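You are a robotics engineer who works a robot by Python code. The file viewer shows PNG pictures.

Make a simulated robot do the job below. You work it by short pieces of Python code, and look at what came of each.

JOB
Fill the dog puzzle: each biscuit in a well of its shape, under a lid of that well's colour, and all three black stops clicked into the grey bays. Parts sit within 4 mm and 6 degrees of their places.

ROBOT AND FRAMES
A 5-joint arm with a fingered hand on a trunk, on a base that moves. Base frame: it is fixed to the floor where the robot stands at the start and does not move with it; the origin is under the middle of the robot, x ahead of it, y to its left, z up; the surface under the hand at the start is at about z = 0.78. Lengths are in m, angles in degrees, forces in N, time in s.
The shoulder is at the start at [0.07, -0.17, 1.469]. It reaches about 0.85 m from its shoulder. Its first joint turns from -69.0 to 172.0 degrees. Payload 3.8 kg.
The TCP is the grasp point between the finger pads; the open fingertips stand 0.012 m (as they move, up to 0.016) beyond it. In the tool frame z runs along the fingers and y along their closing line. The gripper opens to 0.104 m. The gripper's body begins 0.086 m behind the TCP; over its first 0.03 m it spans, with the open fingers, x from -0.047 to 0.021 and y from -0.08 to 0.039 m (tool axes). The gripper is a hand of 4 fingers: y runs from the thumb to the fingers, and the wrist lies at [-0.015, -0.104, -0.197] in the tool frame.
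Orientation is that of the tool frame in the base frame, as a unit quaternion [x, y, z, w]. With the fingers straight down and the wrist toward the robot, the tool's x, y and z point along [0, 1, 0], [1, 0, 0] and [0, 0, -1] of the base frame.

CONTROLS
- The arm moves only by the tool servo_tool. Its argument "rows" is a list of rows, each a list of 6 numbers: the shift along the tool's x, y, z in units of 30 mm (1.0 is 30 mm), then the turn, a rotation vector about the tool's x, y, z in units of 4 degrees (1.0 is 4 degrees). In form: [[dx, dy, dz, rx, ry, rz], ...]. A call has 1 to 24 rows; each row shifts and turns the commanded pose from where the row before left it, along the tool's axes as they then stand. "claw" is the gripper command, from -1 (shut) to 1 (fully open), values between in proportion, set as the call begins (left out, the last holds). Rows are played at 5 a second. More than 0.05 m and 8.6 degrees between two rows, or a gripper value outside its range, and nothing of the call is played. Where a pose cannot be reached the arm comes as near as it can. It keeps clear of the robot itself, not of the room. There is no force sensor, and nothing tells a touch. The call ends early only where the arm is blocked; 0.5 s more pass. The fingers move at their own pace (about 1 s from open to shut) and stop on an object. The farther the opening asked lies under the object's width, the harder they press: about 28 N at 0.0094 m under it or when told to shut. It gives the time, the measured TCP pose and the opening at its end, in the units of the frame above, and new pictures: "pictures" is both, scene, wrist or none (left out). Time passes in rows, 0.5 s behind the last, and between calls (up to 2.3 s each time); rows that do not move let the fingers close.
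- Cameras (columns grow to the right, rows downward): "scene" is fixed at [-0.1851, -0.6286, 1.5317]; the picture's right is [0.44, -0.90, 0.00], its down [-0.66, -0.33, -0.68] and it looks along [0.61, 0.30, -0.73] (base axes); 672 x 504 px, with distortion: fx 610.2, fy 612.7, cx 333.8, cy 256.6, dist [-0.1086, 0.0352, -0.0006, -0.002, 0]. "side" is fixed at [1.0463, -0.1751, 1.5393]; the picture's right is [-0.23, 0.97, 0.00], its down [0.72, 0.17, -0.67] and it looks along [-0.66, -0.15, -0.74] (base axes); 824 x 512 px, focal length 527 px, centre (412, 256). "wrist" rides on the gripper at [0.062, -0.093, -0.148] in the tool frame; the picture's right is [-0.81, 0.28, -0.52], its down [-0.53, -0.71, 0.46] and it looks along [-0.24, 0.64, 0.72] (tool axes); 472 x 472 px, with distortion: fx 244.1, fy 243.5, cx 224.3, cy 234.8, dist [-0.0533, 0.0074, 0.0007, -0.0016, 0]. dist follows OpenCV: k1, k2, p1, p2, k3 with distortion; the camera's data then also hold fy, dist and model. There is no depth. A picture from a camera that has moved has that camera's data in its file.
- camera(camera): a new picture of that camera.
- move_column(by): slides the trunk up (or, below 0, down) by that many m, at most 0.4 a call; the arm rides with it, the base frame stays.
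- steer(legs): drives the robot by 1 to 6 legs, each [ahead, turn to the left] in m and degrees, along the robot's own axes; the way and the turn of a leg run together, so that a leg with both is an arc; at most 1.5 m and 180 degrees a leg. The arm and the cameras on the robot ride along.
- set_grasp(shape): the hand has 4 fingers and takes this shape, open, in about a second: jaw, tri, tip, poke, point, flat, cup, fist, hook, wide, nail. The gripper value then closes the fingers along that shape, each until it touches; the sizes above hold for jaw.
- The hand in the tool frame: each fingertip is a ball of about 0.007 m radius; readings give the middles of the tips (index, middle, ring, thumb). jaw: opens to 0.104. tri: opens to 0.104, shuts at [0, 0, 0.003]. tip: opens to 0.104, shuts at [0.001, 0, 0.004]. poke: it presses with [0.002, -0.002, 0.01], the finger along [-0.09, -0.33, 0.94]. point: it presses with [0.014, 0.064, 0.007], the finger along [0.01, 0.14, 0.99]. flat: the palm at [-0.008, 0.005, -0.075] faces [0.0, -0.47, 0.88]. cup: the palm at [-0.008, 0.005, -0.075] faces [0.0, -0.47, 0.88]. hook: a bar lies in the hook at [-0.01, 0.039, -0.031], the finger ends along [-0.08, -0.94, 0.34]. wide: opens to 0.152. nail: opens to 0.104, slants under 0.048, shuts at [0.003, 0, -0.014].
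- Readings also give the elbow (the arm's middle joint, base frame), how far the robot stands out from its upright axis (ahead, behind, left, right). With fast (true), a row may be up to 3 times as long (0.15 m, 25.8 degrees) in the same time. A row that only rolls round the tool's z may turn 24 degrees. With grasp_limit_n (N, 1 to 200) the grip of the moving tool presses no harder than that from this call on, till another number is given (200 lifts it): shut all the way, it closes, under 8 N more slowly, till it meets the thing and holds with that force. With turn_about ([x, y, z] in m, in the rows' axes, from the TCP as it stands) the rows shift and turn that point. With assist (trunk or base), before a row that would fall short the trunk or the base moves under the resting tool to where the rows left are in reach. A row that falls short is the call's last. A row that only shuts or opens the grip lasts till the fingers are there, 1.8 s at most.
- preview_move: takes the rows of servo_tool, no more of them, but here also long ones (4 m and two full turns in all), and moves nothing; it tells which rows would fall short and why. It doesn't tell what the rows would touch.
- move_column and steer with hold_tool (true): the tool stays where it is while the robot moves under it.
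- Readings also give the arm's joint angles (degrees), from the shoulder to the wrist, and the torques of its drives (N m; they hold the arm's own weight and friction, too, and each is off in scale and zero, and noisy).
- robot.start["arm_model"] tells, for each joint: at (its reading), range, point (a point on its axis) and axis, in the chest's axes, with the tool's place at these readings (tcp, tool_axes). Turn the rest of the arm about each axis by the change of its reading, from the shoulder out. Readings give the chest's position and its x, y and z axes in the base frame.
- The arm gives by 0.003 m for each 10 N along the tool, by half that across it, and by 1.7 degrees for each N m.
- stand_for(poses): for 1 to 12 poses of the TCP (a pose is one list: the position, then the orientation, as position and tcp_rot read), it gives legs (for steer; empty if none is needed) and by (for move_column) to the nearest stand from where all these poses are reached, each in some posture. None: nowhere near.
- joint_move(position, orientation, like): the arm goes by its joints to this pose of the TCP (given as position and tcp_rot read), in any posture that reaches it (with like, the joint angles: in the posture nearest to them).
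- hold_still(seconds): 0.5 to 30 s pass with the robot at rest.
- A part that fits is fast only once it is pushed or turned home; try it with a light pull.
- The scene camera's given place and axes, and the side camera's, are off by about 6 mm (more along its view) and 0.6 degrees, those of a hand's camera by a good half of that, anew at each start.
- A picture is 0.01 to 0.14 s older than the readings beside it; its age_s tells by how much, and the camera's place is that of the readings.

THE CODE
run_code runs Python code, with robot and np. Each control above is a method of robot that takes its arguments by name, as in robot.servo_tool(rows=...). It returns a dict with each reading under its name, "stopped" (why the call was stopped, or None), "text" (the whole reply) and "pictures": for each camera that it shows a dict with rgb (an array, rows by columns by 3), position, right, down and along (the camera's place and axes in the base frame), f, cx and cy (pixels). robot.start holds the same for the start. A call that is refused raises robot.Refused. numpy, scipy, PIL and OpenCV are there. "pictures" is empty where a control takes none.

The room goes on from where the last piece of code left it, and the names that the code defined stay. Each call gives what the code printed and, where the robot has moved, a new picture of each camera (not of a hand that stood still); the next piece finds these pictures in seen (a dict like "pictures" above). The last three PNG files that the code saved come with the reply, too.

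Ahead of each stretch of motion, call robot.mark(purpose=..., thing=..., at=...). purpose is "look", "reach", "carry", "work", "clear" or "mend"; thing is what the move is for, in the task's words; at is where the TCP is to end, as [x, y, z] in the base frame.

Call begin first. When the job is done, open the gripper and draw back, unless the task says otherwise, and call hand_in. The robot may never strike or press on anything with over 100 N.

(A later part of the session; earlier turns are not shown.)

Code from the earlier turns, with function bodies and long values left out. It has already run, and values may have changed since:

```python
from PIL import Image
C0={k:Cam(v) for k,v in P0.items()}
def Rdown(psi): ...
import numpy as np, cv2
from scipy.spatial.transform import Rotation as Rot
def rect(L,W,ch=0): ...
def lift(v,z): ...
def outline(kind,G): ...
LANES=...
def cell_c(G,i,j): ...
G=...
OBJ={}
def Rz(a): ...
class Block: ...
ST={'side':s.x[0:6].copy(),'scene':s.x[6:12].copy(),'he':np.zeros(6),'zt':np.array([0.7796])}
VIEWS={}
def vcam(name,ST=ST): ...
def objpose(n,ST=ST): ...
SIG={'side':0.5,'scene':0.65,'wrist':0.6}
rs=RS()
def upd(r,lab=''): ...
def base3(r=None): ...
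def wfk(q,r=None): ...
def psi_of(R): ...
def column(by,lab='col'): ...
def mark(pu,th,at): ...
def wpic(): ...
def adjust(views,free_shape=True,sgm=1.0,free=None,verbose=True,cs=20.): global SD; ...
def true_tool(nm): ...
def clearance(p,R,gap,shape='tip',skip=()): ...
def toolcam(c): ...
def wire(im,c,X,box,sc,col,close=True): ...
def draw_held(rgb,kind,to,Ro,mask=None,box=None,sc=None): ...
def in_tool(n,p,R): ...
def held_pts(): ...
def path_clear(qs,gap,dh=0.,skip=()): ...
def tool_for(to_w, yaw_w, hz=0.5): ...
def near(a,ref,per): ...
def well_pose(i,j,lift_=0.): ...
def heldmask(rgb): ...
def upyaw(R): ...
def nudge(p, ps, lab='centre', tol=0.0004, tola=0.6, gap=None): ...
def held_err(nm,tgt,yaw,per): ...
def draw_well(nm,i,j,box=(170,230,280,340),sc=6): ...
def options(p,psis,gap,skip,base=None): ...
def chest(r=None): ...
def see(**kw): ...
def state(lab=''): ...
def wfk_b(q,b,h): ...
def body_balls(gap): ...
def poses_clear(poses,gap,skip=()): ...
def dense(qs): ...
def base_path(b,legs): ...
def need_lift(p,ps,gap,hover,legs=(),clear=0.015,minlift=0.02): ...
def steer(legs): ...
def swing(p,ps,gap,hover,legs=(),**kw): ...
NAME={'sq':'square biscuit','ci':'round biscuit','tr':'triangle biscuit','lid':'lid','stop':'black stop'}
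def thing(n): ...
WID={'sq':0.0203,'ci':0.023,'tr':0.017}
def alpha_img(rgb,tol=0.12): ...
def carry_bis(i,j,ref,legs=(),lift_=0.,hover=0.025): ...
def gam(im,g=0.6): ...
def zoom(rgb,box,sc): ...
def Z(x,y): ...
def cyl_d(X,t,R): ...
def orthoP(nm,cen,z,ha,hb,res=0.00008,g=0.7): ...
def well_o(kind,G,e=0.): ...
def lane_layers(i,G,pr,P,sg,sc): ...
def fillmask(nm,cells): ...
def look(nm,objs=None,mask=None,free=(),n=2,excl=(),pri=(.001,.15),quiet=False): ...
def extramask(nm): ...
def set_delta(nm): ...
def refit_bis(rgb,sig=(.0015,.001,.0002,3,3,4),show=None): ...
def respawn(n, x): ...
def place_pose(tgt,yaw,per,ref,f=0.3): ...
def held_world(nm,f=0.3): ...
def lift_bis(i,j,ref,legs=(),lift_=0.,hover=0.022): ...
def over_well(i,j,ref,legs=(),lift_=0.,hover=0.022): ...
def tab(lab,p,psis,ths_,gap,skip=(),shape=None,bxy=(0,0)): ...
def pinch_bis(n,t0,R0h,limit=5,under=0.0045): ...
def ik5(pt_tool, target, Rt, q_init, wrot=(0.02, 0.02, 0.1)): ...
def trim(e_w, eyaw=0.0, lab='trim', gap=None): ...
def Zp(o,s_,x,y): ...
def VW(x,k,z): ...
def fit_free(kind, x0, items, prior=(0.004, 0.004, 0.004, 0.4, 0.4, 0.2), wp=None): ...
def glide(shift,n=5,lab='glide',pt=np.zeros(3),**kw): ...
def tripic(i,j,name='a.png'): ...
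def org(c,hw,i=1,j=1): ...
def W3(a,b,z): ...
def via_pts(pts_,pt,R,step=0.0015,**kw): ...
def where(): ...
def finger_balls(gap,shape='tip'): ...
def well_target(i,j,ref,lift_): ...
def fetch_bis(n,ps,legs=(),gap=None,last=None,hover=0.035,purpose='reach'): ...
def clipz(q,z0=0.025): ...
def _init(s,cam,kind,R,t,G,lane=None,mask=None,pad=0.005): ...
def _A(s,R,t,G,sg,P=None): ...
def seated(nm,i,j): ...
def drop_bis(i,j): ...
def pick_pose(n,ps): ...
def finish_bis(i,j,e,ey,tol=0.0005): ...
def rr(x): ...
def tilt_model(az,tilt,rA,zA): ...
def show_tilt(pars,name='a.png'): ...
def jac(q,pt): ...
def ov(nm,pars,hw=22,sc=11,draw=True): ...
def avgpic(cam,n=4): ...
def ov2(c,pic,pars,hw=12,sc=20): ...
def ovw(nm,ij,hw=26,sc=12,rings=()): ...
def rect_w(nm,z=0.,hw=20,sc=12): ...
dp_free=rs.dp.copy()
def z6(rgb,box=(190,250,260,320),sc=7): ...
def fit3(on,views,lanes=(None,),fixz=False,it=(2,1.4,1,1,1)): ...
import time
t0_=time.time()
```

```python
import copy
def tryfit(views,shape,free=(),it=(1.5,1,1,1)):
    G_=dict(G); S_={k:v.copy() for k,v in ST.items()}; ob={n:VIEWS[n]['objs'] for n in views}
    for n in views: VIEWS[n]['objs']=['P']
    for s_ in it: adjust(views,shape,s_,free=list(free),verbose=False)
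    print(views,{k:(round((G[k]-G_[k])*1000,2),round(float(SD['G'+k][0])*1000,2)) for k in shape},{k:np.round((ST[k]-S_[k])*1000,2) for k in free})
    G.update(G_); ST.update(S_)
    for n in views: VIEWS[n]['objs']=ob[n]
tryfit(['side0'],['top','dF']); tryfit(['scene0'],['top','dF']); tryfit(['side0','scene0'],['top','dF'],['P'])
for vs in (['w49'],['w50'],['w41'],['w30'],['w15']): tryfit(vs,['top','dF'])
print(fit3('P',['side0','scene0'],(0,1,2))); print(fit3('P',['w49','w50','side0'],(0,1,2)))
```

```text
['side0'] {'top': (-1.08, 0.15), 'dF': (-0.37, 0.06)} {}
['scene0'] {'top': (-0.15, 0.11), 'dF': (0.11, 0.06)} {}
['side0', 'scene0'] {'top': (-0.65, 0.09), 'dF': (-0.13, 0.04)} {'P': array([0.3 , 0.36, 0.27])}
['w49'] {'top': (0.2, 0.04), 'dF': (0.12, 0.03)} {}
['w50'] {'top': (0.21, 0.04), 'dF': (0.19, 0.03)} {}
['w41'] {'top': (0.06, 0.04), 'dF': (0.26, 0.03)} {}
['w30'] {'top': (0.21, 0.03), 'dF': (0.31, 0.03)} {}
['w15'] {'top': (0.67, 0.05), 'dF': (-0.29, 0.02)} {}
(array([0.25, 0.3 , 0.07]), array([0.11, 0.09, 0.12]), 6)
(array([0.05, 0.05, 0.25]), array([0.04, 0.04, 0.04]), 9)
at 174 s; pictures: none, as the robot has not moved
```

```python
ct=toolcam(C0['wrist'])
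def track(ref,img,X,hw=5,rng=14):
    # shift (mm along tool y, x) of the patch around tool point X
    up=4; f=lambda im: cv2.resize(cv2.cvtColor(im,cv2.COLOR_RGB2GRAY).astype(np.float32),None,fx=up,fy=up,interpolation=cv2.INTER_CUBIC)
    a,b=f(ref),f(img); u,v=np.round((ct.proj(X)+0.5)*up).astype(int); T=a[v-hw*up:v+hw*up,u-hw*up:u+hw*up]; S=b[v-(hw+rng)*up:v+(hw+rng)*up,u-(hw+rng)*up:u+(hw+rng)*up]
    r=cv2.matchTemplate(S,T,cv2.TM_CCOEFF_NORMED); ey=(ct.proj(X+[0,.001,0])-ct.proj(X)); g=(np.arange(r.shape[0])-rng*up)/up; U,V=np.meshgrid(g,g)
    r[np.abs(U*ey[1]-V*ey[0])/np.linalg.norm(ey)>2.0]=-1; j,i=np.unravel_index(r.argmax(),r.shape); d=np.array([g[i],g[j]])
    return round(d@ey/(ey@ey),2),round(float(r.max()),2)
ref=VIEWS['w51']['cam'].rgb
Xi=np.array([0.001,0.019,0.000]); Xt=np.array([0.002,-0.021,-0.001])
im=cv2.resize(ref[240:330,180:270],None,fx=7,fy=7,interpolation=cv2.INTER_CUBIC)
for X in (Xi,Xt): q=(ct.proj(X)-[180,240]+0.5)*7; cv2.rectangle(im,(int(q[0]-35),int(q[1]-35)),(int(q[0]+35),int(q[1]+35)),(255,255,0),1)
Image.fromarray(im).save('a.png')
for n,img in [(n,VIEWS[n]['cam'].rgb) for n in VIEWS if n[0]=='w' and VIEWS[n]['rd']['shape']=='tip' and 0.014<VIEWS[n]['rd']['finger_gap']<0.036]+[('g',rs.rgb_g),('l',rs.rgb_l)]:
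    a,b=track(ref,img,Xi),track(ref,img,Xt); rd=VIEWS[n]['rd'] if n in VIEWS else {'t':0,'finger_gap':0}
    print(n,rd['t'],rd['finger_gap'],'index',a,'thumb',b,'gap %.1f mid %.2f'%(a[0]-b[0],(a[0]+b[0])/2))
```

```text
w1 2.8 0.0323 index (np.float64(4.89), 0.68) thumb (np.float64(-3.58), 0.95) gap 8.5 mid 0.65
w2 4.3 0.0339 index (np.float64(6.72), 0.81) thumb (np.float64(-6.35), 0.88) gap 13.1 mid 0.19
w3 6.2 0.0339 index (np.float64(6.88), 0.89) thumb (np.float64(-6.52), 0.87) gap 13.4 mid 0.18
w4 6.2 0.0339 index (np.float64(6.88), 0.88) thumb (np.float64(-6.52), 0.87) gap 13.4 mid 0.18
w5 6.9 0.0339 index (np.float64(6.88), 0.91) thumb (np.float64(-6.52), 0.87) gap 13.4 mid 0.18
w6 8.2 0.0168 index (np.float64(-3.75), 0.87) thumb (np.float64(-0.35), 0.87) gap -3.4 mid -2.05
w7 9.3 0.0154 index (np.float64(-4.44), 0.92) thumb (np.float64(0.41), 0.88) gap -4.9 mid -2.02
w8 12.9 0.0183 index (np.float64(-3.67), 0.91) thumb (np.float64(-0.17), 0.92) gap -3.5 mid -1.92
w9 15.9 0.0175 index (np.float64(-3.13), 0.9) thumb (np.float64(-0.63), 0.89) gap -2.5 mid -1.88
w10 17.6 0.0182 index (np.float64(-3.52), 0.76) thumb (np.float64(-0.58), 0.89) gap -2.9 mid -2.05
w11 18.9 0.0272 index (np.float64(0.83), 0.71) thumb (np.float64(-5.77), 0.86) gap 6.6 mid -2.47
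w12 25.3 0.0356 index (np.float64(7.42), 0.67) thumb (np.float64(-6.69), 0.94) gap 14.1 mid 0.36
w13 27.0 0.0356 index (np.float64(7.49), 0.78) thumb (np.float64(-6.69), 0.93) gap 14.2 mid 0.40
w14 34.4 0.0205 index (np.float64(0.54), 0.92) thumb (np.float64(0.98), 0.94) gap -0.4 mid 0.76
w15 36.1 0.02 index (np.float64(0.23), 0.81) thumb (np.float64(0.64), 0.95) gap -0.4 mid 0.43
w16 37.4 0.0314 index (np.float64(4.43), 0.74) thumb (np.float64(-3.58), 0.92) gap 8.0 mid 0.42
w17 38.4 0.0289 index (np.float64(3.9), 0.8) thumb (np.float64(-4.73), 0.96) gap 8.6 mid -0.42
w19 45.6 0.0347 index (np.float64(6.8), 0.77) thumb (np.float64(-6.35), 0.91) gap 13.1 mid 0.23
w20 46.6 0.0347 index (np.float64(6.8), 0.84) thumb (np.float64(-6.35), 0.91) gap 13.1 mid 0.23
w22 51.8 0.0324 index (np.float64(5.96), 0.76) thumb (np.float64(-7.15), 0.82) gap 13.1 mid -0.60
w23 52.9 0.0331 index (np.float64(5.42), 0.83) thumb (np.float64(-7.38), 0.82) gap 12.8 mid -0.98
w24 54.6 0.019 index (np.float64(0.0), 0.71) thumb (np.float64(1.9), 0.87) gap -1.9 mid 0.95
w42 102.1 0.0286 index (np.float64(5.2), 0.56) thumb (np.float64(-5.19), 0.94) gap 10.4 mid 0.00
w43 103.2 0.0296 index (np.float64(5.97), 0.64) thumb (np.float64(-5.36), 0.85) gap 11.3 mid 0.30
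w44 113.2 0.0177 index (np.float64(-1.07), 0.83) thumb (np.float64(2.37), 0.93) gap -3.4 mid 0.65
w45 114.9 0.0186 index (np.float64(-0.92), 0.8) thumb (np.float64(1.62), 0.91) gap -2.5 mid 0.35
w46 122.0 0.0315 index (np.float64(5.66), 0.73) thumb (np.float64(-5.48), 0.87) gap 11.1 mid 0.09
w47 123.1 0.0319 index (np.float64(5.43), 0.79) thumb (np.float64(-5.88), 0.83) gap 11.3 mid -0.23
w48 124.0 0.0334 index (np.float64(5.96), 0.83) thumb (np.float64(-6.4), 0.8) gap 12.4 mid -0.22
w49 130.2 0.0219 index (np.float64(-0.08), 0.93) thumb (np.float64(-0.35), 0.94) gap 0.3 mid -0.21
w50 131.0 0.0222 index (np.float64(0.08), 0.88) thumb (np.float64(0.0), 0.99) gap 0.1 mid 0.04
w51 131.3 0.022 index (np.float64(0.0), 1.0) thumb (np.float64(0.0), 1.0) gap 0.0 mid 0.00
w52 132.4 0.0275 index (np.float64(2.29), 0.76) thumb (np.float64(-3.23), 0.93) gap 5.5 mid -0.47
g 0 0 index (np.float64(0.69), 0.8) thumb (np.float64(-0.86), 0.84) gap 1.5 mid -0.09
l 0 0 index (np.float64(0.23), 0.81) thumb (np.float64(0.4), 0.87) gap -0.2 mid 0.32
at 174 s; pictures: a.png
```

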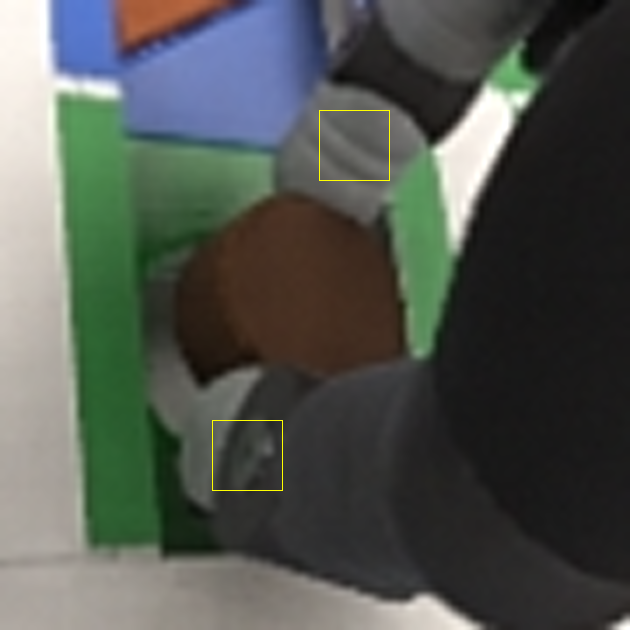

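```python
zt=ST['zt'][0]; ths_=[-10,0,7,14,20,28,35,45,55,65]
print('base',base3())
p,_=pick_pose('S1',-7); tab('S1',p+[0,0,.002],[-7.4,82.6],ths_,0.031,skip=['S1'],shape='tip')
tab('w22',well_pose(2,2)+[0,0,0.021],[-17.9,72.1],ths_,0.0233,shape='tip')
p,_=pick_pose('C1',0); tab('C1',p+[0,0,.002],[0,15,30,45,60,72],ths_,0.034,skip=['C1'],shape='tip')
tab('w21',well_pose(2,1)+[0,0,0.012],[45,55,62,72],ths_,0.026,shape='tip')
```

```text
base [-0.0013 -0.0021 13.9751]
S1 psi -7 -10:(h1.07 m14 s1.1) 0:(h1.15 m11 s0.8) 7:(h1.20 m10 s0.8) 14:(h1.24 m11 s0.8) 20:(h1.27 m13 s0.9) 28:(h1.31 m16 s1.1) 35:(h1.34 m20 s1.2) 45:(h1.36 m18 s1.4) (11.6, 'B3')
S1 psi 83 14:(h1.02 m6 s5.6) 20:(h1.05 m3 s4.7) 28:(h1.05 m1 s7.7) (24.7, 'B2')
w22 psi -18 35:(h1.41 m37 s1.7) (-1.0, 'P')
w22 psi 72 7:(h1.00 m13 s4.8) 14:(h1.14 m18 s1.4) 20:(h1.20 m13 s1.0) 28:(h1.25 m8 s0.7) 35:(h1.29 m6 s0.6) 45:(h1.33 m5 s0.5) 55:(h1.37 m6 s0.5) 65:(h1.39 m9 s0.7) (1.5, 'P')
C1 psi 0 45:(h1.27 m7 s0.9) (23.6, 'G1')
C1 psi 15 14:(h1.11 m3 s0.5) 20:(h1.15 m10 s0.4) 28:(h1.19 m9 s0.4) 35:(h1.23 m10 s0.6) 45:(h1.30 m15 s1.2) 55:(h1.45 m34 s3.0) (20.3, 'P')
C1 psi 30 14:(h1.06 m9 s1.1) 20:(h1.13 m17 s0.8) 28:(h1.19 m13 s0.7) 35:(h1.23 m13 s0.8) 45:(h1.31 m15 s0.9) 55:(h1.39 m22 s1.1) 65:(h1.47 m35 s1.2) (14.1, 'P')
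C1 psi 45 14:(h1.03 m12 s1.8) 20:(h1.11 m20 s1.1) 28:(h1.18 m15 s0.8) 35:(h1.23 m13 s0.8) 45:(h1.30 m13 s0.7) 55:(h1.36 m16 s0.7) 65:(h1.42 m23 s0.8) (9.4, 'P')
C1 psi 60 14:(h0.98 m11 s3.3) 20:(h1.10 m22 s1.4) 28:(h1.18 m15 s0.9) 35:(h1.23 m12 s0.8) 45:(h1.29 m10 s0.6) 55:(h1.34 m12 s0.6) 65:(h1.38 m15 s0.7) (6.7, 'P')
C1 psi 72 20:(h1.08 m23 s1.7) 28:(h1.16 m14 s1.0) 35:(h1.22 m11 s0.8) 45:(h1.27 m8 s0.6) 55:(h1.32 m8 s0.6) 65:(h1.35 m10 s0.6) (6.1, 'P')
w21 psi 45 0:(h1.01 m11 s3.0) 7:(h1.13 m20 s1.3) 14:(h1.20 m15 s0.9) 20:(h1.24 m12 s0.8) 28:(h1.29 m11 s0.7) 35:(h1.33 m11 s0.6) 45:(h1.38 m13 s0.6) 55:(h1.42 m18 s0.7) 65:(h1.45 m22 s0.9) (-0.6, 'P')
w21 psi 55 0:(h0.95 m9 s8.1) 7:(h1.12 m21 s1.4) 14:(h1.19 m14 s1.0) 20:(h1.23 m11 s0.8) 28:(h1.28 m9 s0.6) 35:(h1.32 m9 s0.6) 45:(h1.36 m10 s0.6) 55:(h1.40 m13 s0.7) 65:(h1.42 m19 s0.9) (0.2, 'P')
w21 psi 62 7:(h1.10 m21 s1.6) 14:(h1.18 m14 s1.0) 20:(h1.23 m10 s0.8) 28:(h1.27 m8 s0.7) 35:(h1.31 m7 s0.6) 45:(h1.35 m7 s0.6) 55:(h1.38 m10 s0.6) 65:(h1.40 m15 s0.9) (0.2, 'P')
w21 psi 72 7:(h1.09 m21 s1.9) 14:(h1.17 m13 s1.1) 20:(h1.22 m9 s0.9) 28:(h1.26 m6 s0.7) 35:(h1.29 m5 s0.6) 45:(h1.33 m4 s0.6) 55:(h1.36 m6 s0.6) 65:(h1.37 m9 s0.8) (0.2, 'P')
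at 174 s; pictures: none, as the robot has not moved
```

```python
UP=0.0013
def pick_pose(n,ps):
    k=OBJ[n]['kind']; zt=ST['zt'][0]; c=np.r_[ST[n][:2],zt+0.0114+UP]
    if k=='sq': ps=near(np.degrees(ST[n][2]),ps,90)
    if k=='tr': ps=near(np.degrees(ST[n][2]),ps,120)
    return c,ps
p,ps=pick_pose('S1',-7); gap=WID['sq']+0.011
dh=need_lift(p,ps,0.104,0.035); print('lift',dh)
mark('clear',NAME['ci'],wfk(rs.q)[0]+[0,0,dh]); column(dh)
tripic(1,2,'b.png')
mark('reach',thing('S1'),p); upd(robot.set_grasp(shape='tip'))
swing(p,ps,gap,0.035)
see(); print(rs.r['finger_gap'],rs.r['fingertips'])
```

```text
lift 0.04
[col] t 176 [ 0.4032 -0.3802  0.8403] psi 45.2 err [ 2.7  2.3 -0.1] h 1.318 gap 0.0
  w77 K1:10 G3:9 R1:7 B1:9 B2:6 B3:8 S1:8 T2:9 P0:8 P1:10 P2:10 | true [ 0.4032 -0.381   0.8407] psi 45.17 -cmd [2.7 1.5 0.3] [ 0.03 -0.23  0.21]
[swing] t 180 [ 0.4869 -0.5294  0.8776] psi -7.5 err [2.2 1.2 0.3] h 1.318 gap 0.0315
[col] t 181 [ 0.4885 -0.5288  0.8301] psi -7.4 err [3.8 1.8 1.8] h 1.269 gap 0.0315
  w78 K2:8 G2:6 R3:7 B2:7 B3:7 S1:7 P2:5 | true [ 0.4871 -0.529   0.8319] psi -7.58 -cmd [2.4 1.6 3.6] [-0.31 -0.27 -0.16]
0.0315 [[0.0, 0.0229, 0.004], [-0.0093, -0.0034, -0.0471], [-0.0241, -0.0077, -0.056], [-0.0004, -0.0244, 0.0032]]
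at 181 s; pictures: scene, wrist, side, b.png
```

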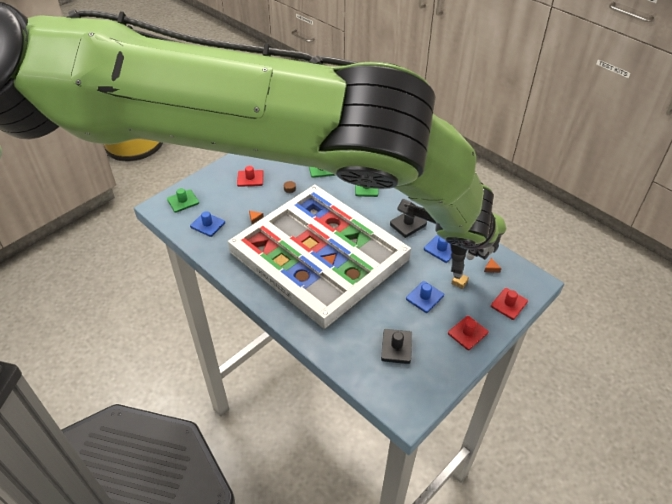

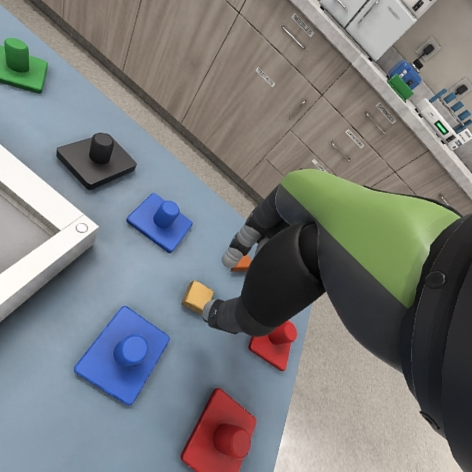

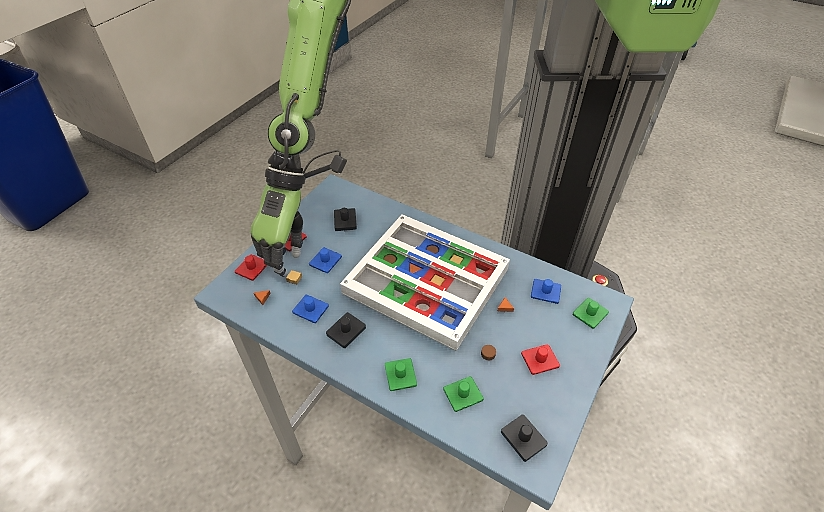

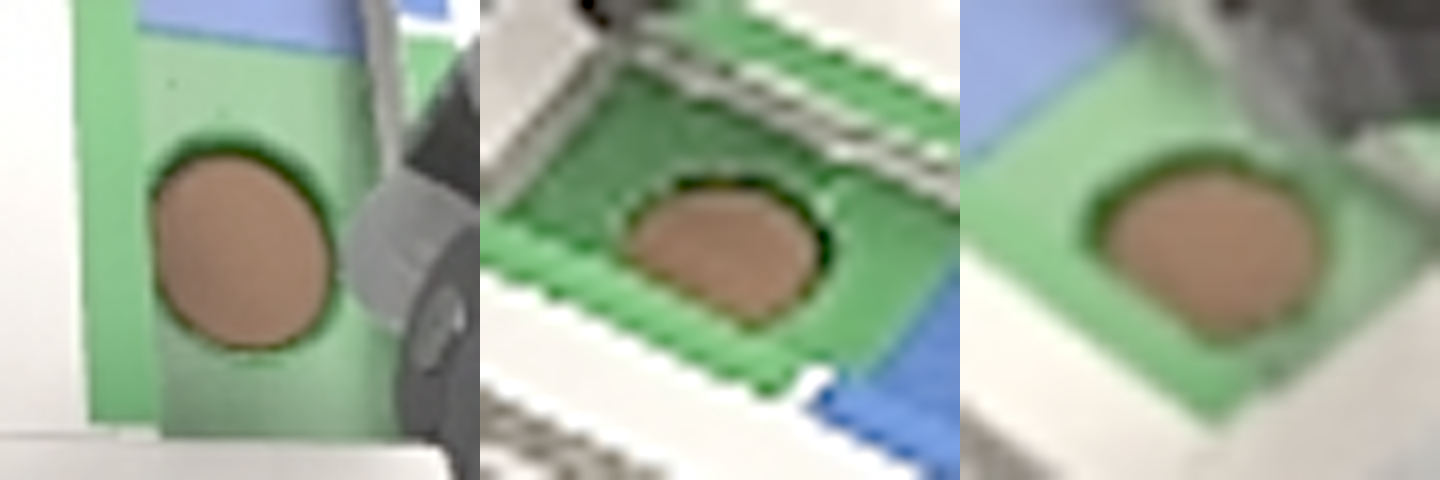

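```python
t0_=time.time()
near_=['S1','B2','B3','R2','R3','K2','T2','G2','K3']
vs=[n for n,v in VIEWS.items() if v['typ']=='wrist' and n!='tmp' and v['objs'] and len(set(v['objs'])&{'S1','B2','R3','R2','T2'})>=2]
print([(n,VIEWS[n]['objs']) for n in vs if int(n[1:])<53 or int(n[1:])>76])
```

```text
[('w0', ['K1', 'K2', 'K3', 'G1', 'G2', 'B2', 'B3', 'C1', 'C3', 'S1', 'S2', 'S3', 'T2', 'P']), ('w1', ['K1', 'K3', 'G1', 'G2', 'R1', 'B2', 'B3', 'C3', 'S1', 'S2', 'S3', 'P']), ('w2', ['K3', 'G2', 'B2', 'B3', 'S1', 'S2', 'S3', 'P']), ('w3', ['B2', 'B3', 'S1', 'S2', 'S3', 'T2', 'P']), ('w4', ['B2', 'B3', 'S1', 'S2', 'S3', 'T2', 'P']), ('w5', ['B2', 'B3', 'S1', 'S2', 'S3', 'T2', 'P']), ('w19', ['K3', 'G2', 'B2', 'B3', 'S1', 'S2', 'T2', 'T3_0', 'P']), ('w20', ['K3', 'G2', 'B2', 'B3', 'S1', 'T2', 'T3_0', 'P']), ('w21', ['K3', 'G2', 'B2', 'B3', 'S1', 'T2', 'P', 'T3_1']), ('w22', ['K3', 'R2', 'R3', 'B2', 'B3', 'C2', 'S1', 'T2', 'T3_1', 'P']), ('w23', ['K3', 'R2', 'R3', 'B2', 'B3', 'C2', 'S1', 'T2', 'T3_1', 'P']), ('w24', ['K3', 'R2', 'R3', 'B2', 'B3', 'C2', 'S1', 'T2', 'P']), ('w42', ['R2', 'R3', 'B3', 'C2', 'S1', 'S2', 'T2', 'P']), ('w43', ['R2', 'R3', 'B3', 'C2', 'S1', 'S2', 'T2', 'P']), ('w46', ['R2', 'B2', 'C2', 'S1', 'T2', 'P']), ('w47', ['R2', 'B2', 'C2', 'S1', 'T2', 'P']), ('w48', ['R2', 'B2', 'C2', 'S1', 'T2', 'P']), ('w49', ['K1', 'G1', 'G3', 'R1', 'B1', 'B2', 'B3', 'S1', 'T2', 'P']), ('w50', ['K1', 'G3', 'R1', 'B1', 'B2', 'B3', 'S1', 'T2', 'P']), ('w51', ['K1', 'G3', 'R1', 'B1', 'B2', 'B3', 'S1', 'T2', 'P']), ('w52', ['K1', 'G3', 'R1', 'B1', 'B2', 'B3', 'S1', 'T2', 'P']), ('w77', ['K1', 'G3', 'R1', 'B1', 'B2', 'B3', 'S1', 'T2', 'P']), ('w78', ['K2', 'G2', 'R3', 'B2', 'B3', 'S1', 'T2', 'P'])]
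at 181 s; pictures: none, as the robot has not moved
```

```python
vs=['side0','scene0','w0','w2','w4','w20','w22','w23','w42','w43','w46','w47','w49','w77','w78']
fr=[n for n in OBJ if n!='P']+['v_'+n for n in vs if n[0]=='w']+['side','scene']
S0={k:v.copy() for k,v in ST.items()}; t0_=time.time()
for s_ in (1.3,1,1): adjust(vs,False,s_,free=fr)
print(time.time()-t0_)
for k in fr: print(k,np.round((ST[k]-S0[k])*1000,2),np.round(ST[k]*1000,1) if k[0]=='v' else '')
set_delta('w78')
```

```text
step 18.1 mean rms 7.79 171
step 10.2 mean rms 7.63 172
step 4.7 mean rms 7.64 172
44.18775796890259
K1 [ 0.08  0.14 -0.35] 
K2 [0.27 0.28 0.42] 
K3 [-0.04  0.37 -3.12] 
G1 [ 0.09  0.18 -0.75] 
G2 [-0.13  0.15  3.55] 
G3 [ 0.27 -0.29  5.51] 
R1 [0.15 0.17 5.02] 
R2 [-0.11 -0.24  3.32] 
R3 [-0.04 -0.26 -1.32] 
B1 [ 0.25 -0.12  2.18] 
B2 [0.01 0.06 1.19] 
B3 [ 0.08 -0.05 -4.09] 
C1 [  0.07   0.08 -11.97] 
C2 [ -0.16   0.14 -24.8 ] 
C3 [ 0.05  0.02 24.3 ] 
S1 [-0.02  0.04  6.07] 
S2 [0.2  0.33 3.45] 
S3 [ 0.04  0.07 -2.39] 
T1 [ 0.65  0.01 -3.17] 
T2 [-0.1   0.06  1.83] 
T3 [0. 0. 0.] 
T3_0 [ 0.55  0.37 -2.68] 
T3_1 [-0.06 -0.03 -8.07] 
v_w0 [ 0.16  0.15  0.18 -0.08  0.4  -0.06] [-0.7  0.  -0.   1.4 -3.  -0.5]
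v_w2 [0.02 0.06 0.12 0.22 0.26 0.11] [ 1.9  0.6 -1.2  0.3 -0.3  0.4]
v_w4 [-0.03  0.13  0.12 -0.    0.19 -0.21] [ 0.8  0.   0.3 -0.6  2.   0.6]
v_w20 [ 0.14  0.28  0.08 -0.46  0.41 -0.34] [-1.6  0.1  0.4 -2.3  0.7  2.6]
v_w22 [ 0.16  0.43  0.33 -0.27  1.18 -1.5 ] [ 1.2  2.6  1.8 -3.7  3.2 -3. ]
v_w23 [ 0.41  0.87  0.83 -1.68  3.51 -2.33] [-1.4  1.4  1.2 -3.3  0.1  0.3]
v_w42 [-0.01  0.01 -0.06  0.02 -0.23 -0.12] [-0.5  0.8  1.3 -3.1  1.  -0.7]
v_w43 [ 0.08  0.14  0.   -0.22  0.15 -0.47] [ 0.4  0.1  1.1 -2.   1.7  0.9]
v_w46 [ 0.2  -0.43  0.33  1.72  1.97  1.99] [-2.   0.1  2.  -1.5 -6.  -0.1]
v_w47 [-0.02 -0.12 -0.03  0.02  0.89  1.91] [-0.6 -0.3  1.9  2.3  1.1  0.2]
v_w49 [ 0.01  0.   -0.04 -0.05 -0.17 -0.03] [-0.6  0.4  0.9  0.2 -2.5 -0.8]
v_w77 [-0.   -0.04 -0.1   0.01 -0.38  0.05] [-0.6 -0.6 -0.1 -1.4 -4.5 -0.2]
v_w78 [-0.    0.2   0.11 -0.84  0.02 -0.09] [-2.2  1.5  0.7 -9.2 -7.3 -3.6]
side [ 0.12  2.53 -2.27 -2.4   1.4   1.42] 
scene [ 0.07  0.28  0.31 -0.16  0.22 -0.22] 
true [ 0.4871 -0.529   0.8321] psi -7.59 -cmd [2.4 1.6 3.8] [-0.36 -0.26 -0.17]
at 181 s; pictures: none, as the robot has not moved
```

```python
r_=robot.camera(camera='wrist'); print(r_['text'][:700]); print({k:v for k,v in r_['pictures']['wrist'].items() if k!='rgb'})
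see(); print(np.round(ST['v_'+rs.view]*1000,1))
```

```text
taken
{'position': array([ 0.4048, -0.4547,  0.9778]), 'right': array([ 0.1694, -0.8398,  0.5159]), 'down': array([-0.776 , -0.4363, -0.4554]), 'along': array([ 0.6075, -0.3231, -0.7256]), 'f': 244.1, 'cx': 224.3, 'cy': 234.8, 'fy': 243.5, 'dist': array([-0.0533,  0.0074,  0.0007, -0.0016,  0.    ]), 'model': 'radial', 'age_s': 0.105}
  w79 K2:7 G2:6 R3:7 B2:7 B3:7 S1:7 P2:5 | true [ 0.4871 -0.529   0.8319] psi -7.57 -cmd [2.4 1.6 3.6] [-0.33 -0.25 -0.16]
[-2.1  1.4  0.6 -8.8 -7.  -3.4]
at 181 s; pictures: none, as the robot has not moved
```

```python
def descend_bis(n,ps,tol=0.0012):
    p,ps=pick_pose(n,ps); column(nudge(p,ps,tol=tol,tola=1.5))
    see(); pT,RT=true_tool(rs.view); t0,R0h=in_tool(n,pT,RT); print('part in tool',np.round(t0*1000,1),'yaw err',round(psi_of(RT)-ps,1),'reading z',round((rs.r['position'][2]-ST['zt'][0])*1000,1))
    k=OBJ[n]['kind']; Image.fromarray(gam(draw_held(VIEWS[rs.view]['cam'].rgb,k,t0,R0h))).save('a.png'); return t0,R0h
t0,R0h=descend_bis('S1',-7)
```

```text
correction mm [-0.36  0.76] deg 0.50
[col] t 182 [ 0.4893 -0.5279  0.7938] psi -7.4 err [4.6 2.7 2.5] h 1.232 gap 0.0315
  w80 K2:6 G2:7 R2:7 R3:7 B2:7 B3:8 S1:9 P2:5 | true [ 0.4881 -0.5287  0.795 ] psi -7.51 -cmd [3.4 1.9 3.7] [-0.2  -0.06 -0.09]
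part in tool [ 0.3 -1.4 13.1] yaw err -0.4 reading z 11.8
at 182 s; pictures: scene, wrist, side, a.png
```

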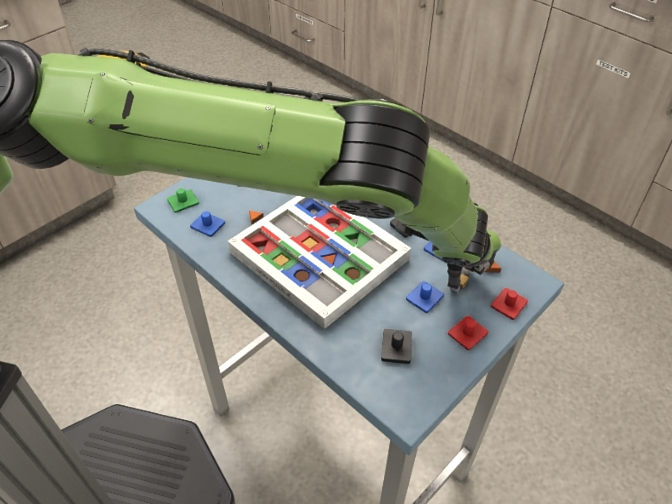

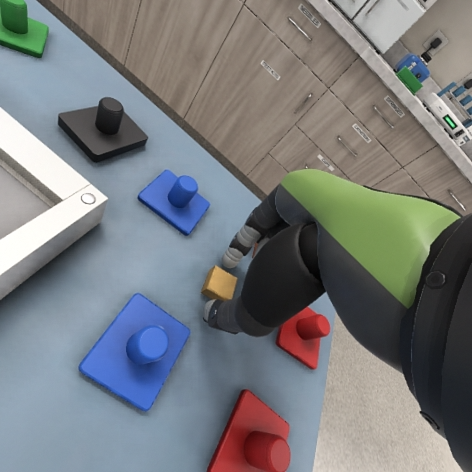

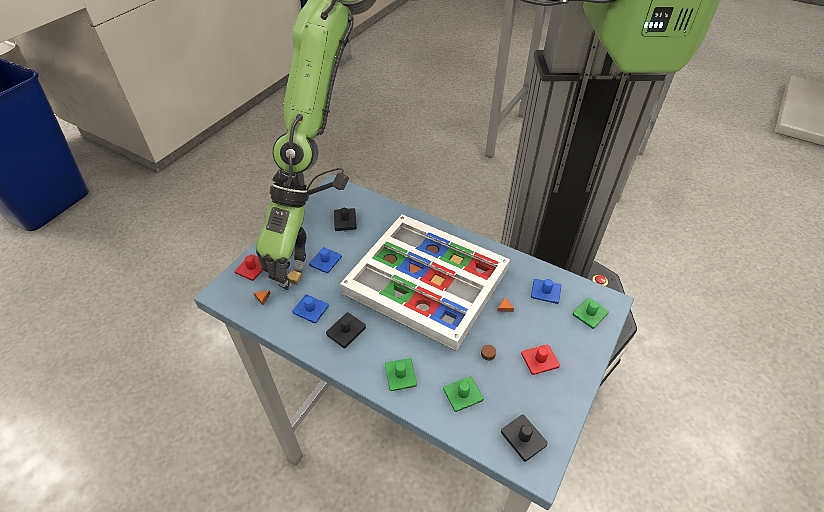

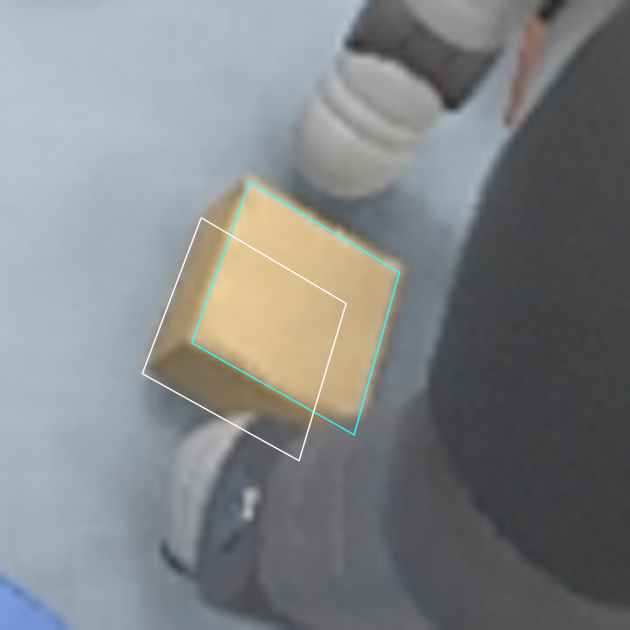

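```python
def fingers_img(rgb=None):
    rgb=wpic()['rgb'] if rgb is None else rgb; a,b=track(ref,rgb,Xi),track(ref,rgb,Xt); print('fingers by picture: gap %.1f mid %.2f'%(21+a[0]-b[0],(a[0]+b[0])/2),a[1],b[1]); return 21+a[0]-b[0]
fingers_img(); mark('reach',thing('S1'),wfk(rs.q)[0])
pinch_bis('S1',t0,R0h,limit=1.5,under=0.0045); fingers_img(rs.rgb_g)
```

```text
fingers by picture: gap 32.2 mid -0.34 0.83 0.82
[grip] t 183 [ 0.4892 -0.5279  0.7934] psi -7.4 err [4.5 2.7 2.1] h 1.232 gap 0.0212
[0.0, 0.0165, 0.0037] [-0.0092, -0.0032, -0.0505] [-0.0007, -0.0172, 0.0037]
held sq t mm [ 0.05  0.9  13.08] change [-0.14  2.27 -0.01] [-0.21 -0.48  0.01] sd [0.21 0.24 0.1 ] [0.41 0.4  0.44] rms 5.7
fingers by picture: gap 20.3 mid 0.25 0.83 0.83
at 183 s; pictures: scene, wrist, side, a.png
```

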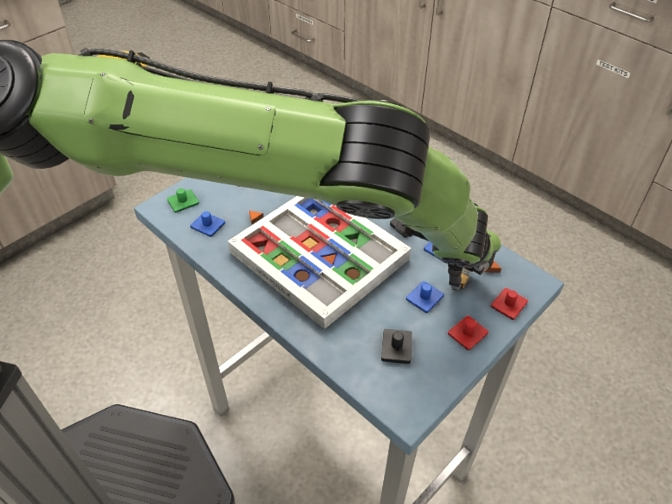

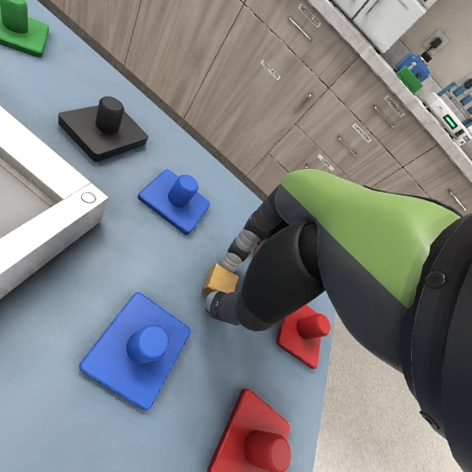

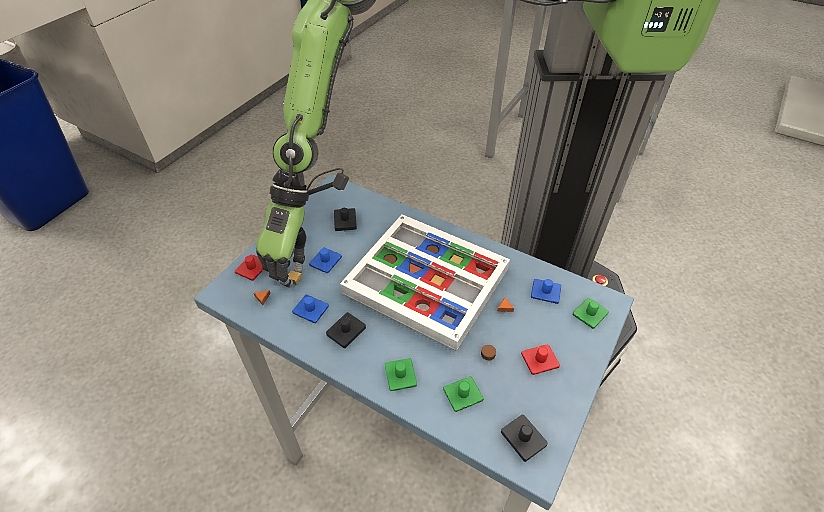

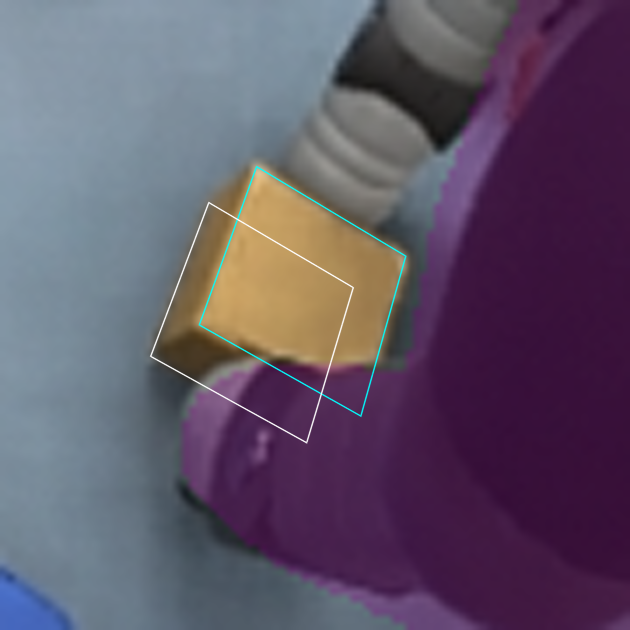

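```python
def well_target(i,j,ref,lift_=0.):
    k=rs.held['kind']; assert LANES[i]['wells'][j]==k; yP=np.degrees(ST['P'][2]); per={'sq':90,'tr':120,'ci':0}[k]; tgt=well_pose(i,j)
    p,ps=place_pose(tgt,yP,per,ref); p[2]=tgt[2]+0.0121+lift_; p[:2]+=Rdown(ps)[:2,1]*BIAS
    g=WID[k]+0.003
    while clearance(p,ps,g,rs.r['shape'])[0][0]<(0.2 if p[2]<tgt[2]+0.013 else 0.9): p[2]+=0.0002
    return p,ps,tgt+Rdown(ps)[:,1]*BIAS,yP,per or 360
BIAS=0.0003
fingers_img(); legs=[(0,18)]
ok=lift_bis(2,2,72,legs); fingers_img(rs.rgb_l); print(ok)
if ok:
    p,ps,tgt,yP,per=well_target(2,2,72); mark('carry',NAME['sq'],p); swing(p,ps,None,0.02,legs)
    rgb=see(); held_err(rs.view,tgt,yP,per); fingers_img(rgb); Image.fromarray(gam(draw_well(rs.view,2,2,box=(165,235,275,345),sc=6))).save('b.png')
```

```text
fingers by picture: gap 20.3 mid 0.25 0.83 0.83
tips over floor mm 8.3
[col] t 184 [ 0.489  -0.5285  0.8673] psi -7.2 err [4.3 2.1 2. ] h 1.306 gap 0.0206
held sq t mm [ 0.01  1.2  13.09] change [0.21 0.19 0.03] [-0.75 -1.61 -0.03] sd [0.23 0.26 0.2 ] [0.86 0.92 0.52] rms 6.4
fingers by picture: gap 19.6 mid 0.79 0.82 0.86
True
[steer] t 186 [ 0.6255 -0.3546  0.8674] psi 10.6 err [ 3.7 -2.4  2.1] h 1.306 gap 0.0206
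base [-0.0028  0.0019 31.8305] [-0.0028, 0.0019, 31.4]
[swing] t 189 [ 0.5205 -0.2416  0.8511] psi 71.7 err [ 4.3 -2.3  0.6] h 1.306 gap 0.0206
  w81 G2:7 G3:8 R1:7 B1:6 C1:7 T1:11 P0:7 P1:7 P2:9 | true [ 0.5215 -0.2424  0.8521] psi 71.60 -cmd [ 5.4 -3.1  1.6] [ 0.24 -0.28 -0.04]
held - target (across, along, up) mm [ 4.84 -4.35 39.72] yaw -0.07 tilt 2.4
fingers by picture: gap 19.8 mid 0.68 0.89 0.94
at 189 s; pictures: scene, wrist, side, a.png, b.png
```

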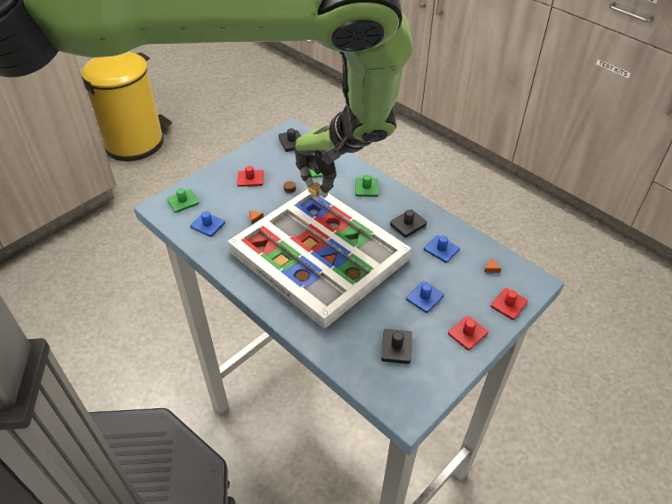

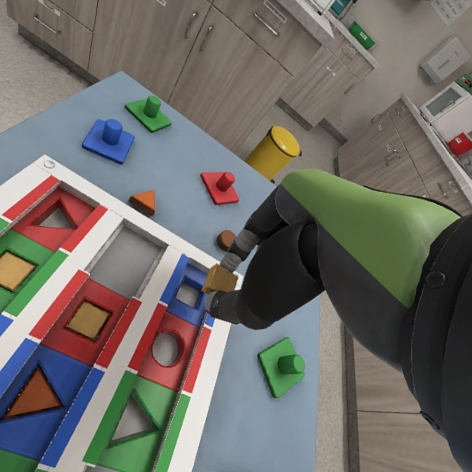

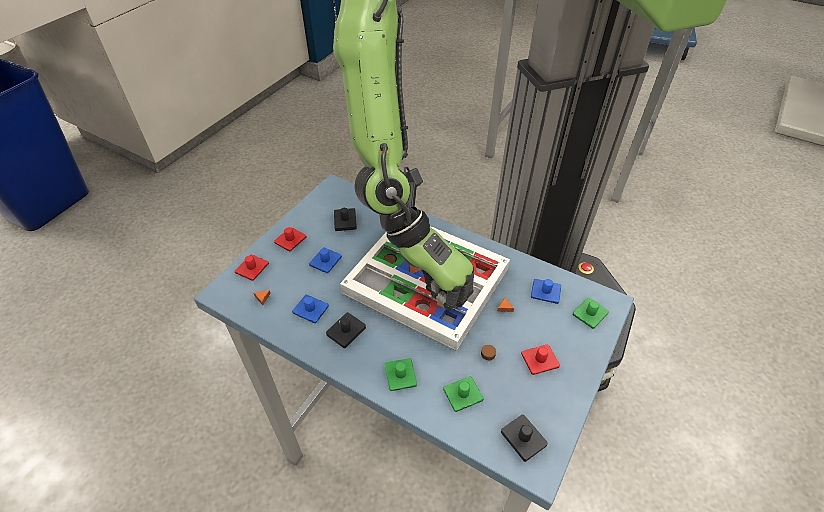

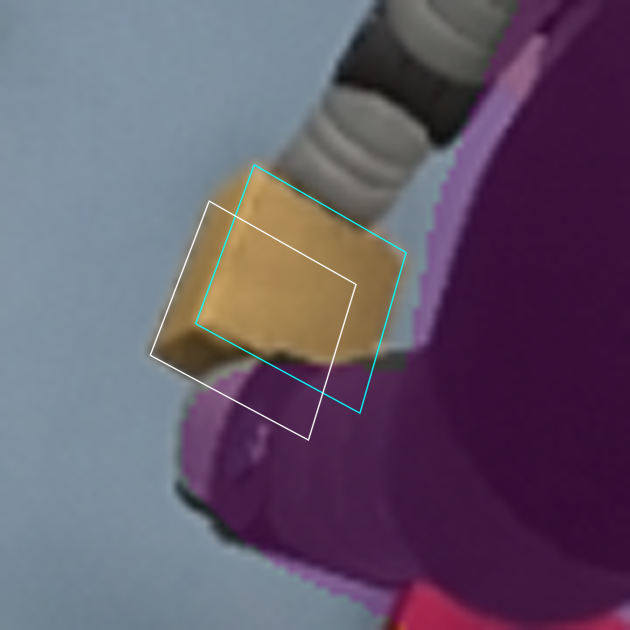

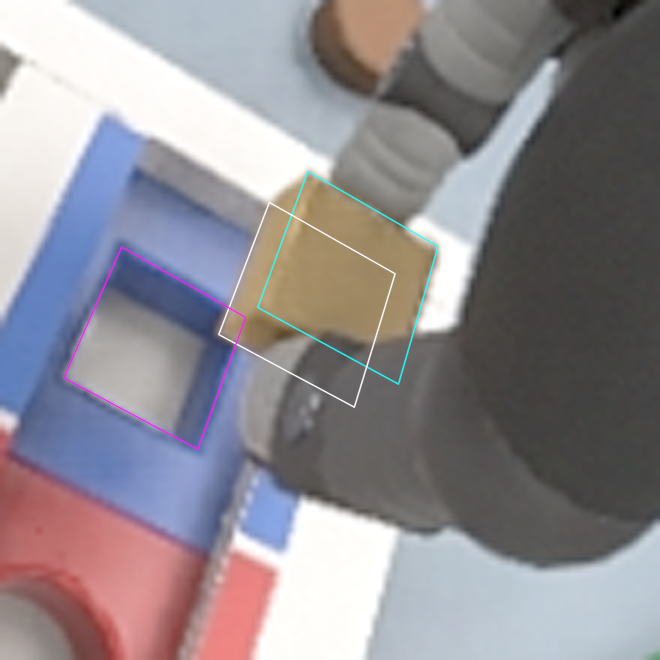

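```python
def fixed_ov(hw=14,sc=16,name='b.png',extra=None):
    c0,y0,Ro=held_world(rs.view); pT,RT=true_tool(rs.view); h=rs.held; to=pT+RT@h['t']; o,t=outline(h['kind'],G); rows=[[],[]]
    for cam in ('side','scene'):
        pic=avgpic(cam); c=vcam(cam+'0'); u,v=np.round(c.proj(to)).astype(int); box=np.array([u-hw,v-hw,u+hw,v+hw])
        im=np.ascontiguousarray(gam(cv2.resize(pic[box[1]:box[3],box[0]:box[2]],None,fx=sc,fy=sc,interpolation=cv2.INTER_CUBIC),0.8)); rows[0].append(im.copy())
        wire(im,c,lift(o,t)@Ro.T+to,box,sc,(0,255,255)); wire(im,c,lift(o,0)@Ro.T+to,box,sc,(255,255,255))
        if extra is not None: wire(im,c,extra,box,sc,(255,0,255))
        rows[1].append(im)
    Image.fromarray(np.vstack([np.hstack(r) for r in rows])).save(name)
def well_ring(i,j):
    Ro,to=objpose('P'); return lift(well_o(LANES[i]['wells'][j],G)+cell_c(G,i,j),G['top']-G['dF'])@Ro.T+to
column(nudge(p,ps,tol=0.0005,tola=1.0))
rgb=see(); e,ey=held_err(rs.view,tgt,yP,per); fingers_img(rgb); print('clearance',clearance(*true_tool(rs.view),WID['sq']+0.003,'tip'))
Image.fromarray(gam(draw_well(rs.view,2,2,box=(175,235,275,335),sc=8))).save('a.png'); fixed_ov(extra=well_ring(2,2))
```

```text
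correction mm [-3.22  5.67] deg 0.07
[centre] t 190 [ 0.5179 -0.2349  0.8512] psi 72.3 err [ 5.  -1.3  1.5] h 1.306 gap 0.0206
[col] t 190 [ 0.5189 -0.2358  0.8166] psi 72.1 err [ 6.  -2.2 -0.1] h 1.273 gap 0.0206
  w82 G2:7 G3:9 R1:6 B1:6 P0:7 P1:7 P2:9 | true [ 0.5185 -0.2364  0.8176] psi 72.01 -cmd [ 5.5 -2.7  0.9] [0.27 0.03 0.31]
held - target (across, along, up) mm [-0.02  0.35  5.13] yaw 0.35 tilt 1.8
fingers by picture: gap 19.7 mid 0.59 0.86 0.9
clearance [(0.2, 'P'), (54.0, 'C1')]
at 190 s; pictures: scene, wrist, side, a.png, b.png
```

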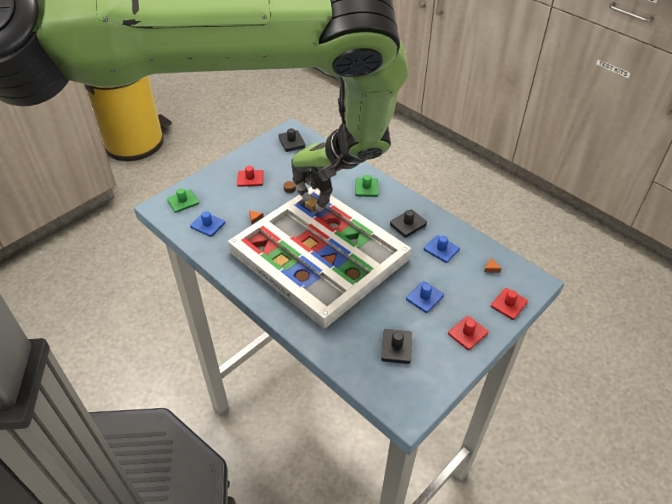

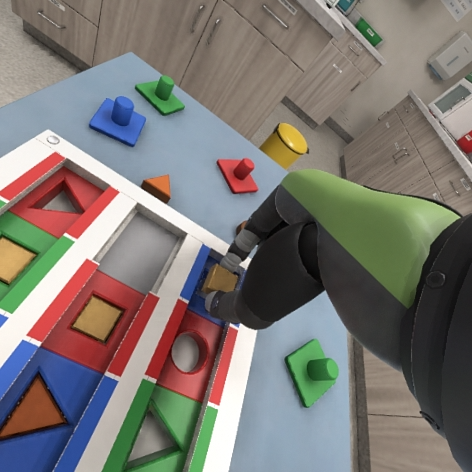

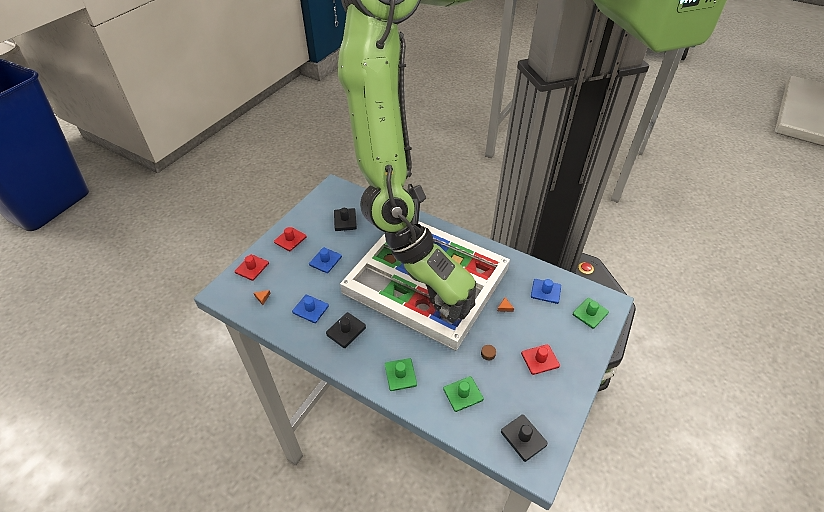

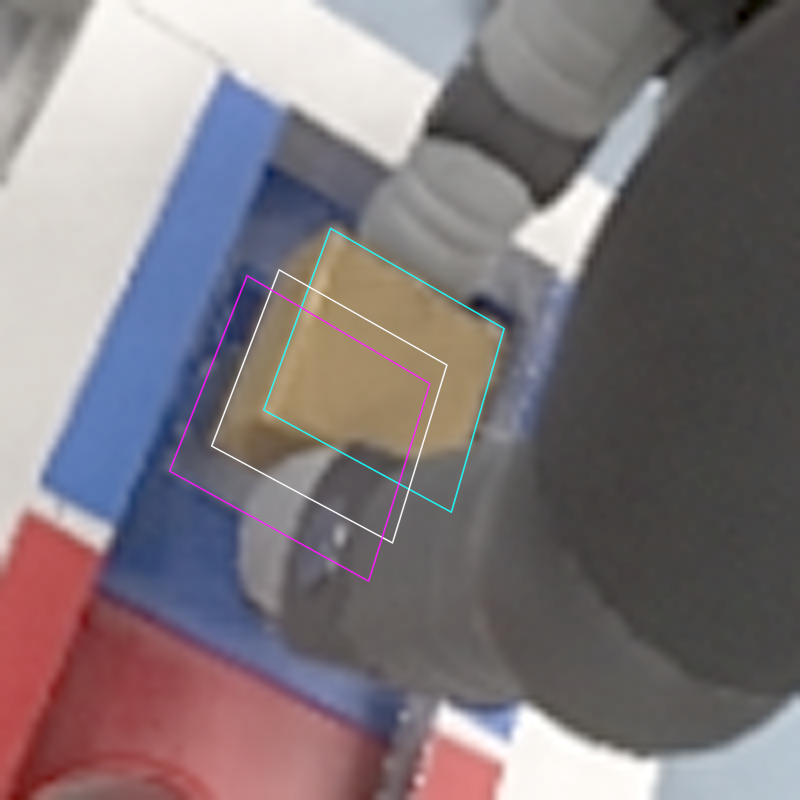

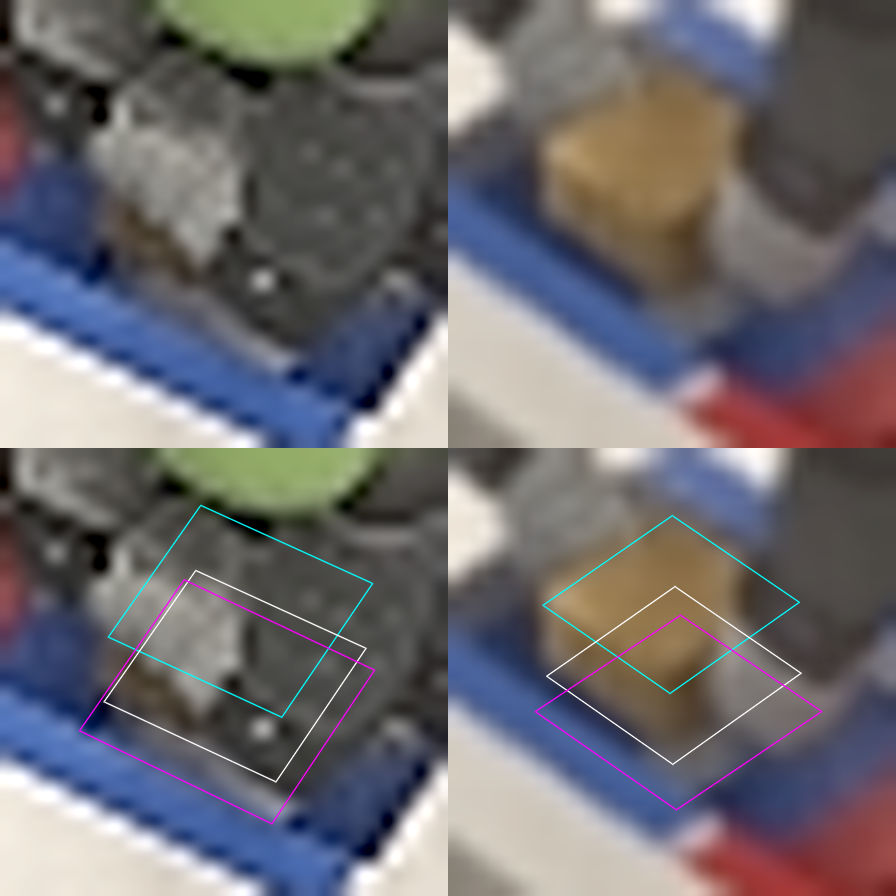

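```python
Ro,to=objpose('P'); cc=cell_c(G,2,2)
def lipring(i,j):
    Ro,to=objpose('P'); return lift(rect(G['lipW'],G['cell'])+cell_c(G,i,j),G['top'])@Ro.T+to
fixed_ov(hw=22,sc=14,extra=lipring(2,2))
```

```text
at 190 s; pictures: b.png
```

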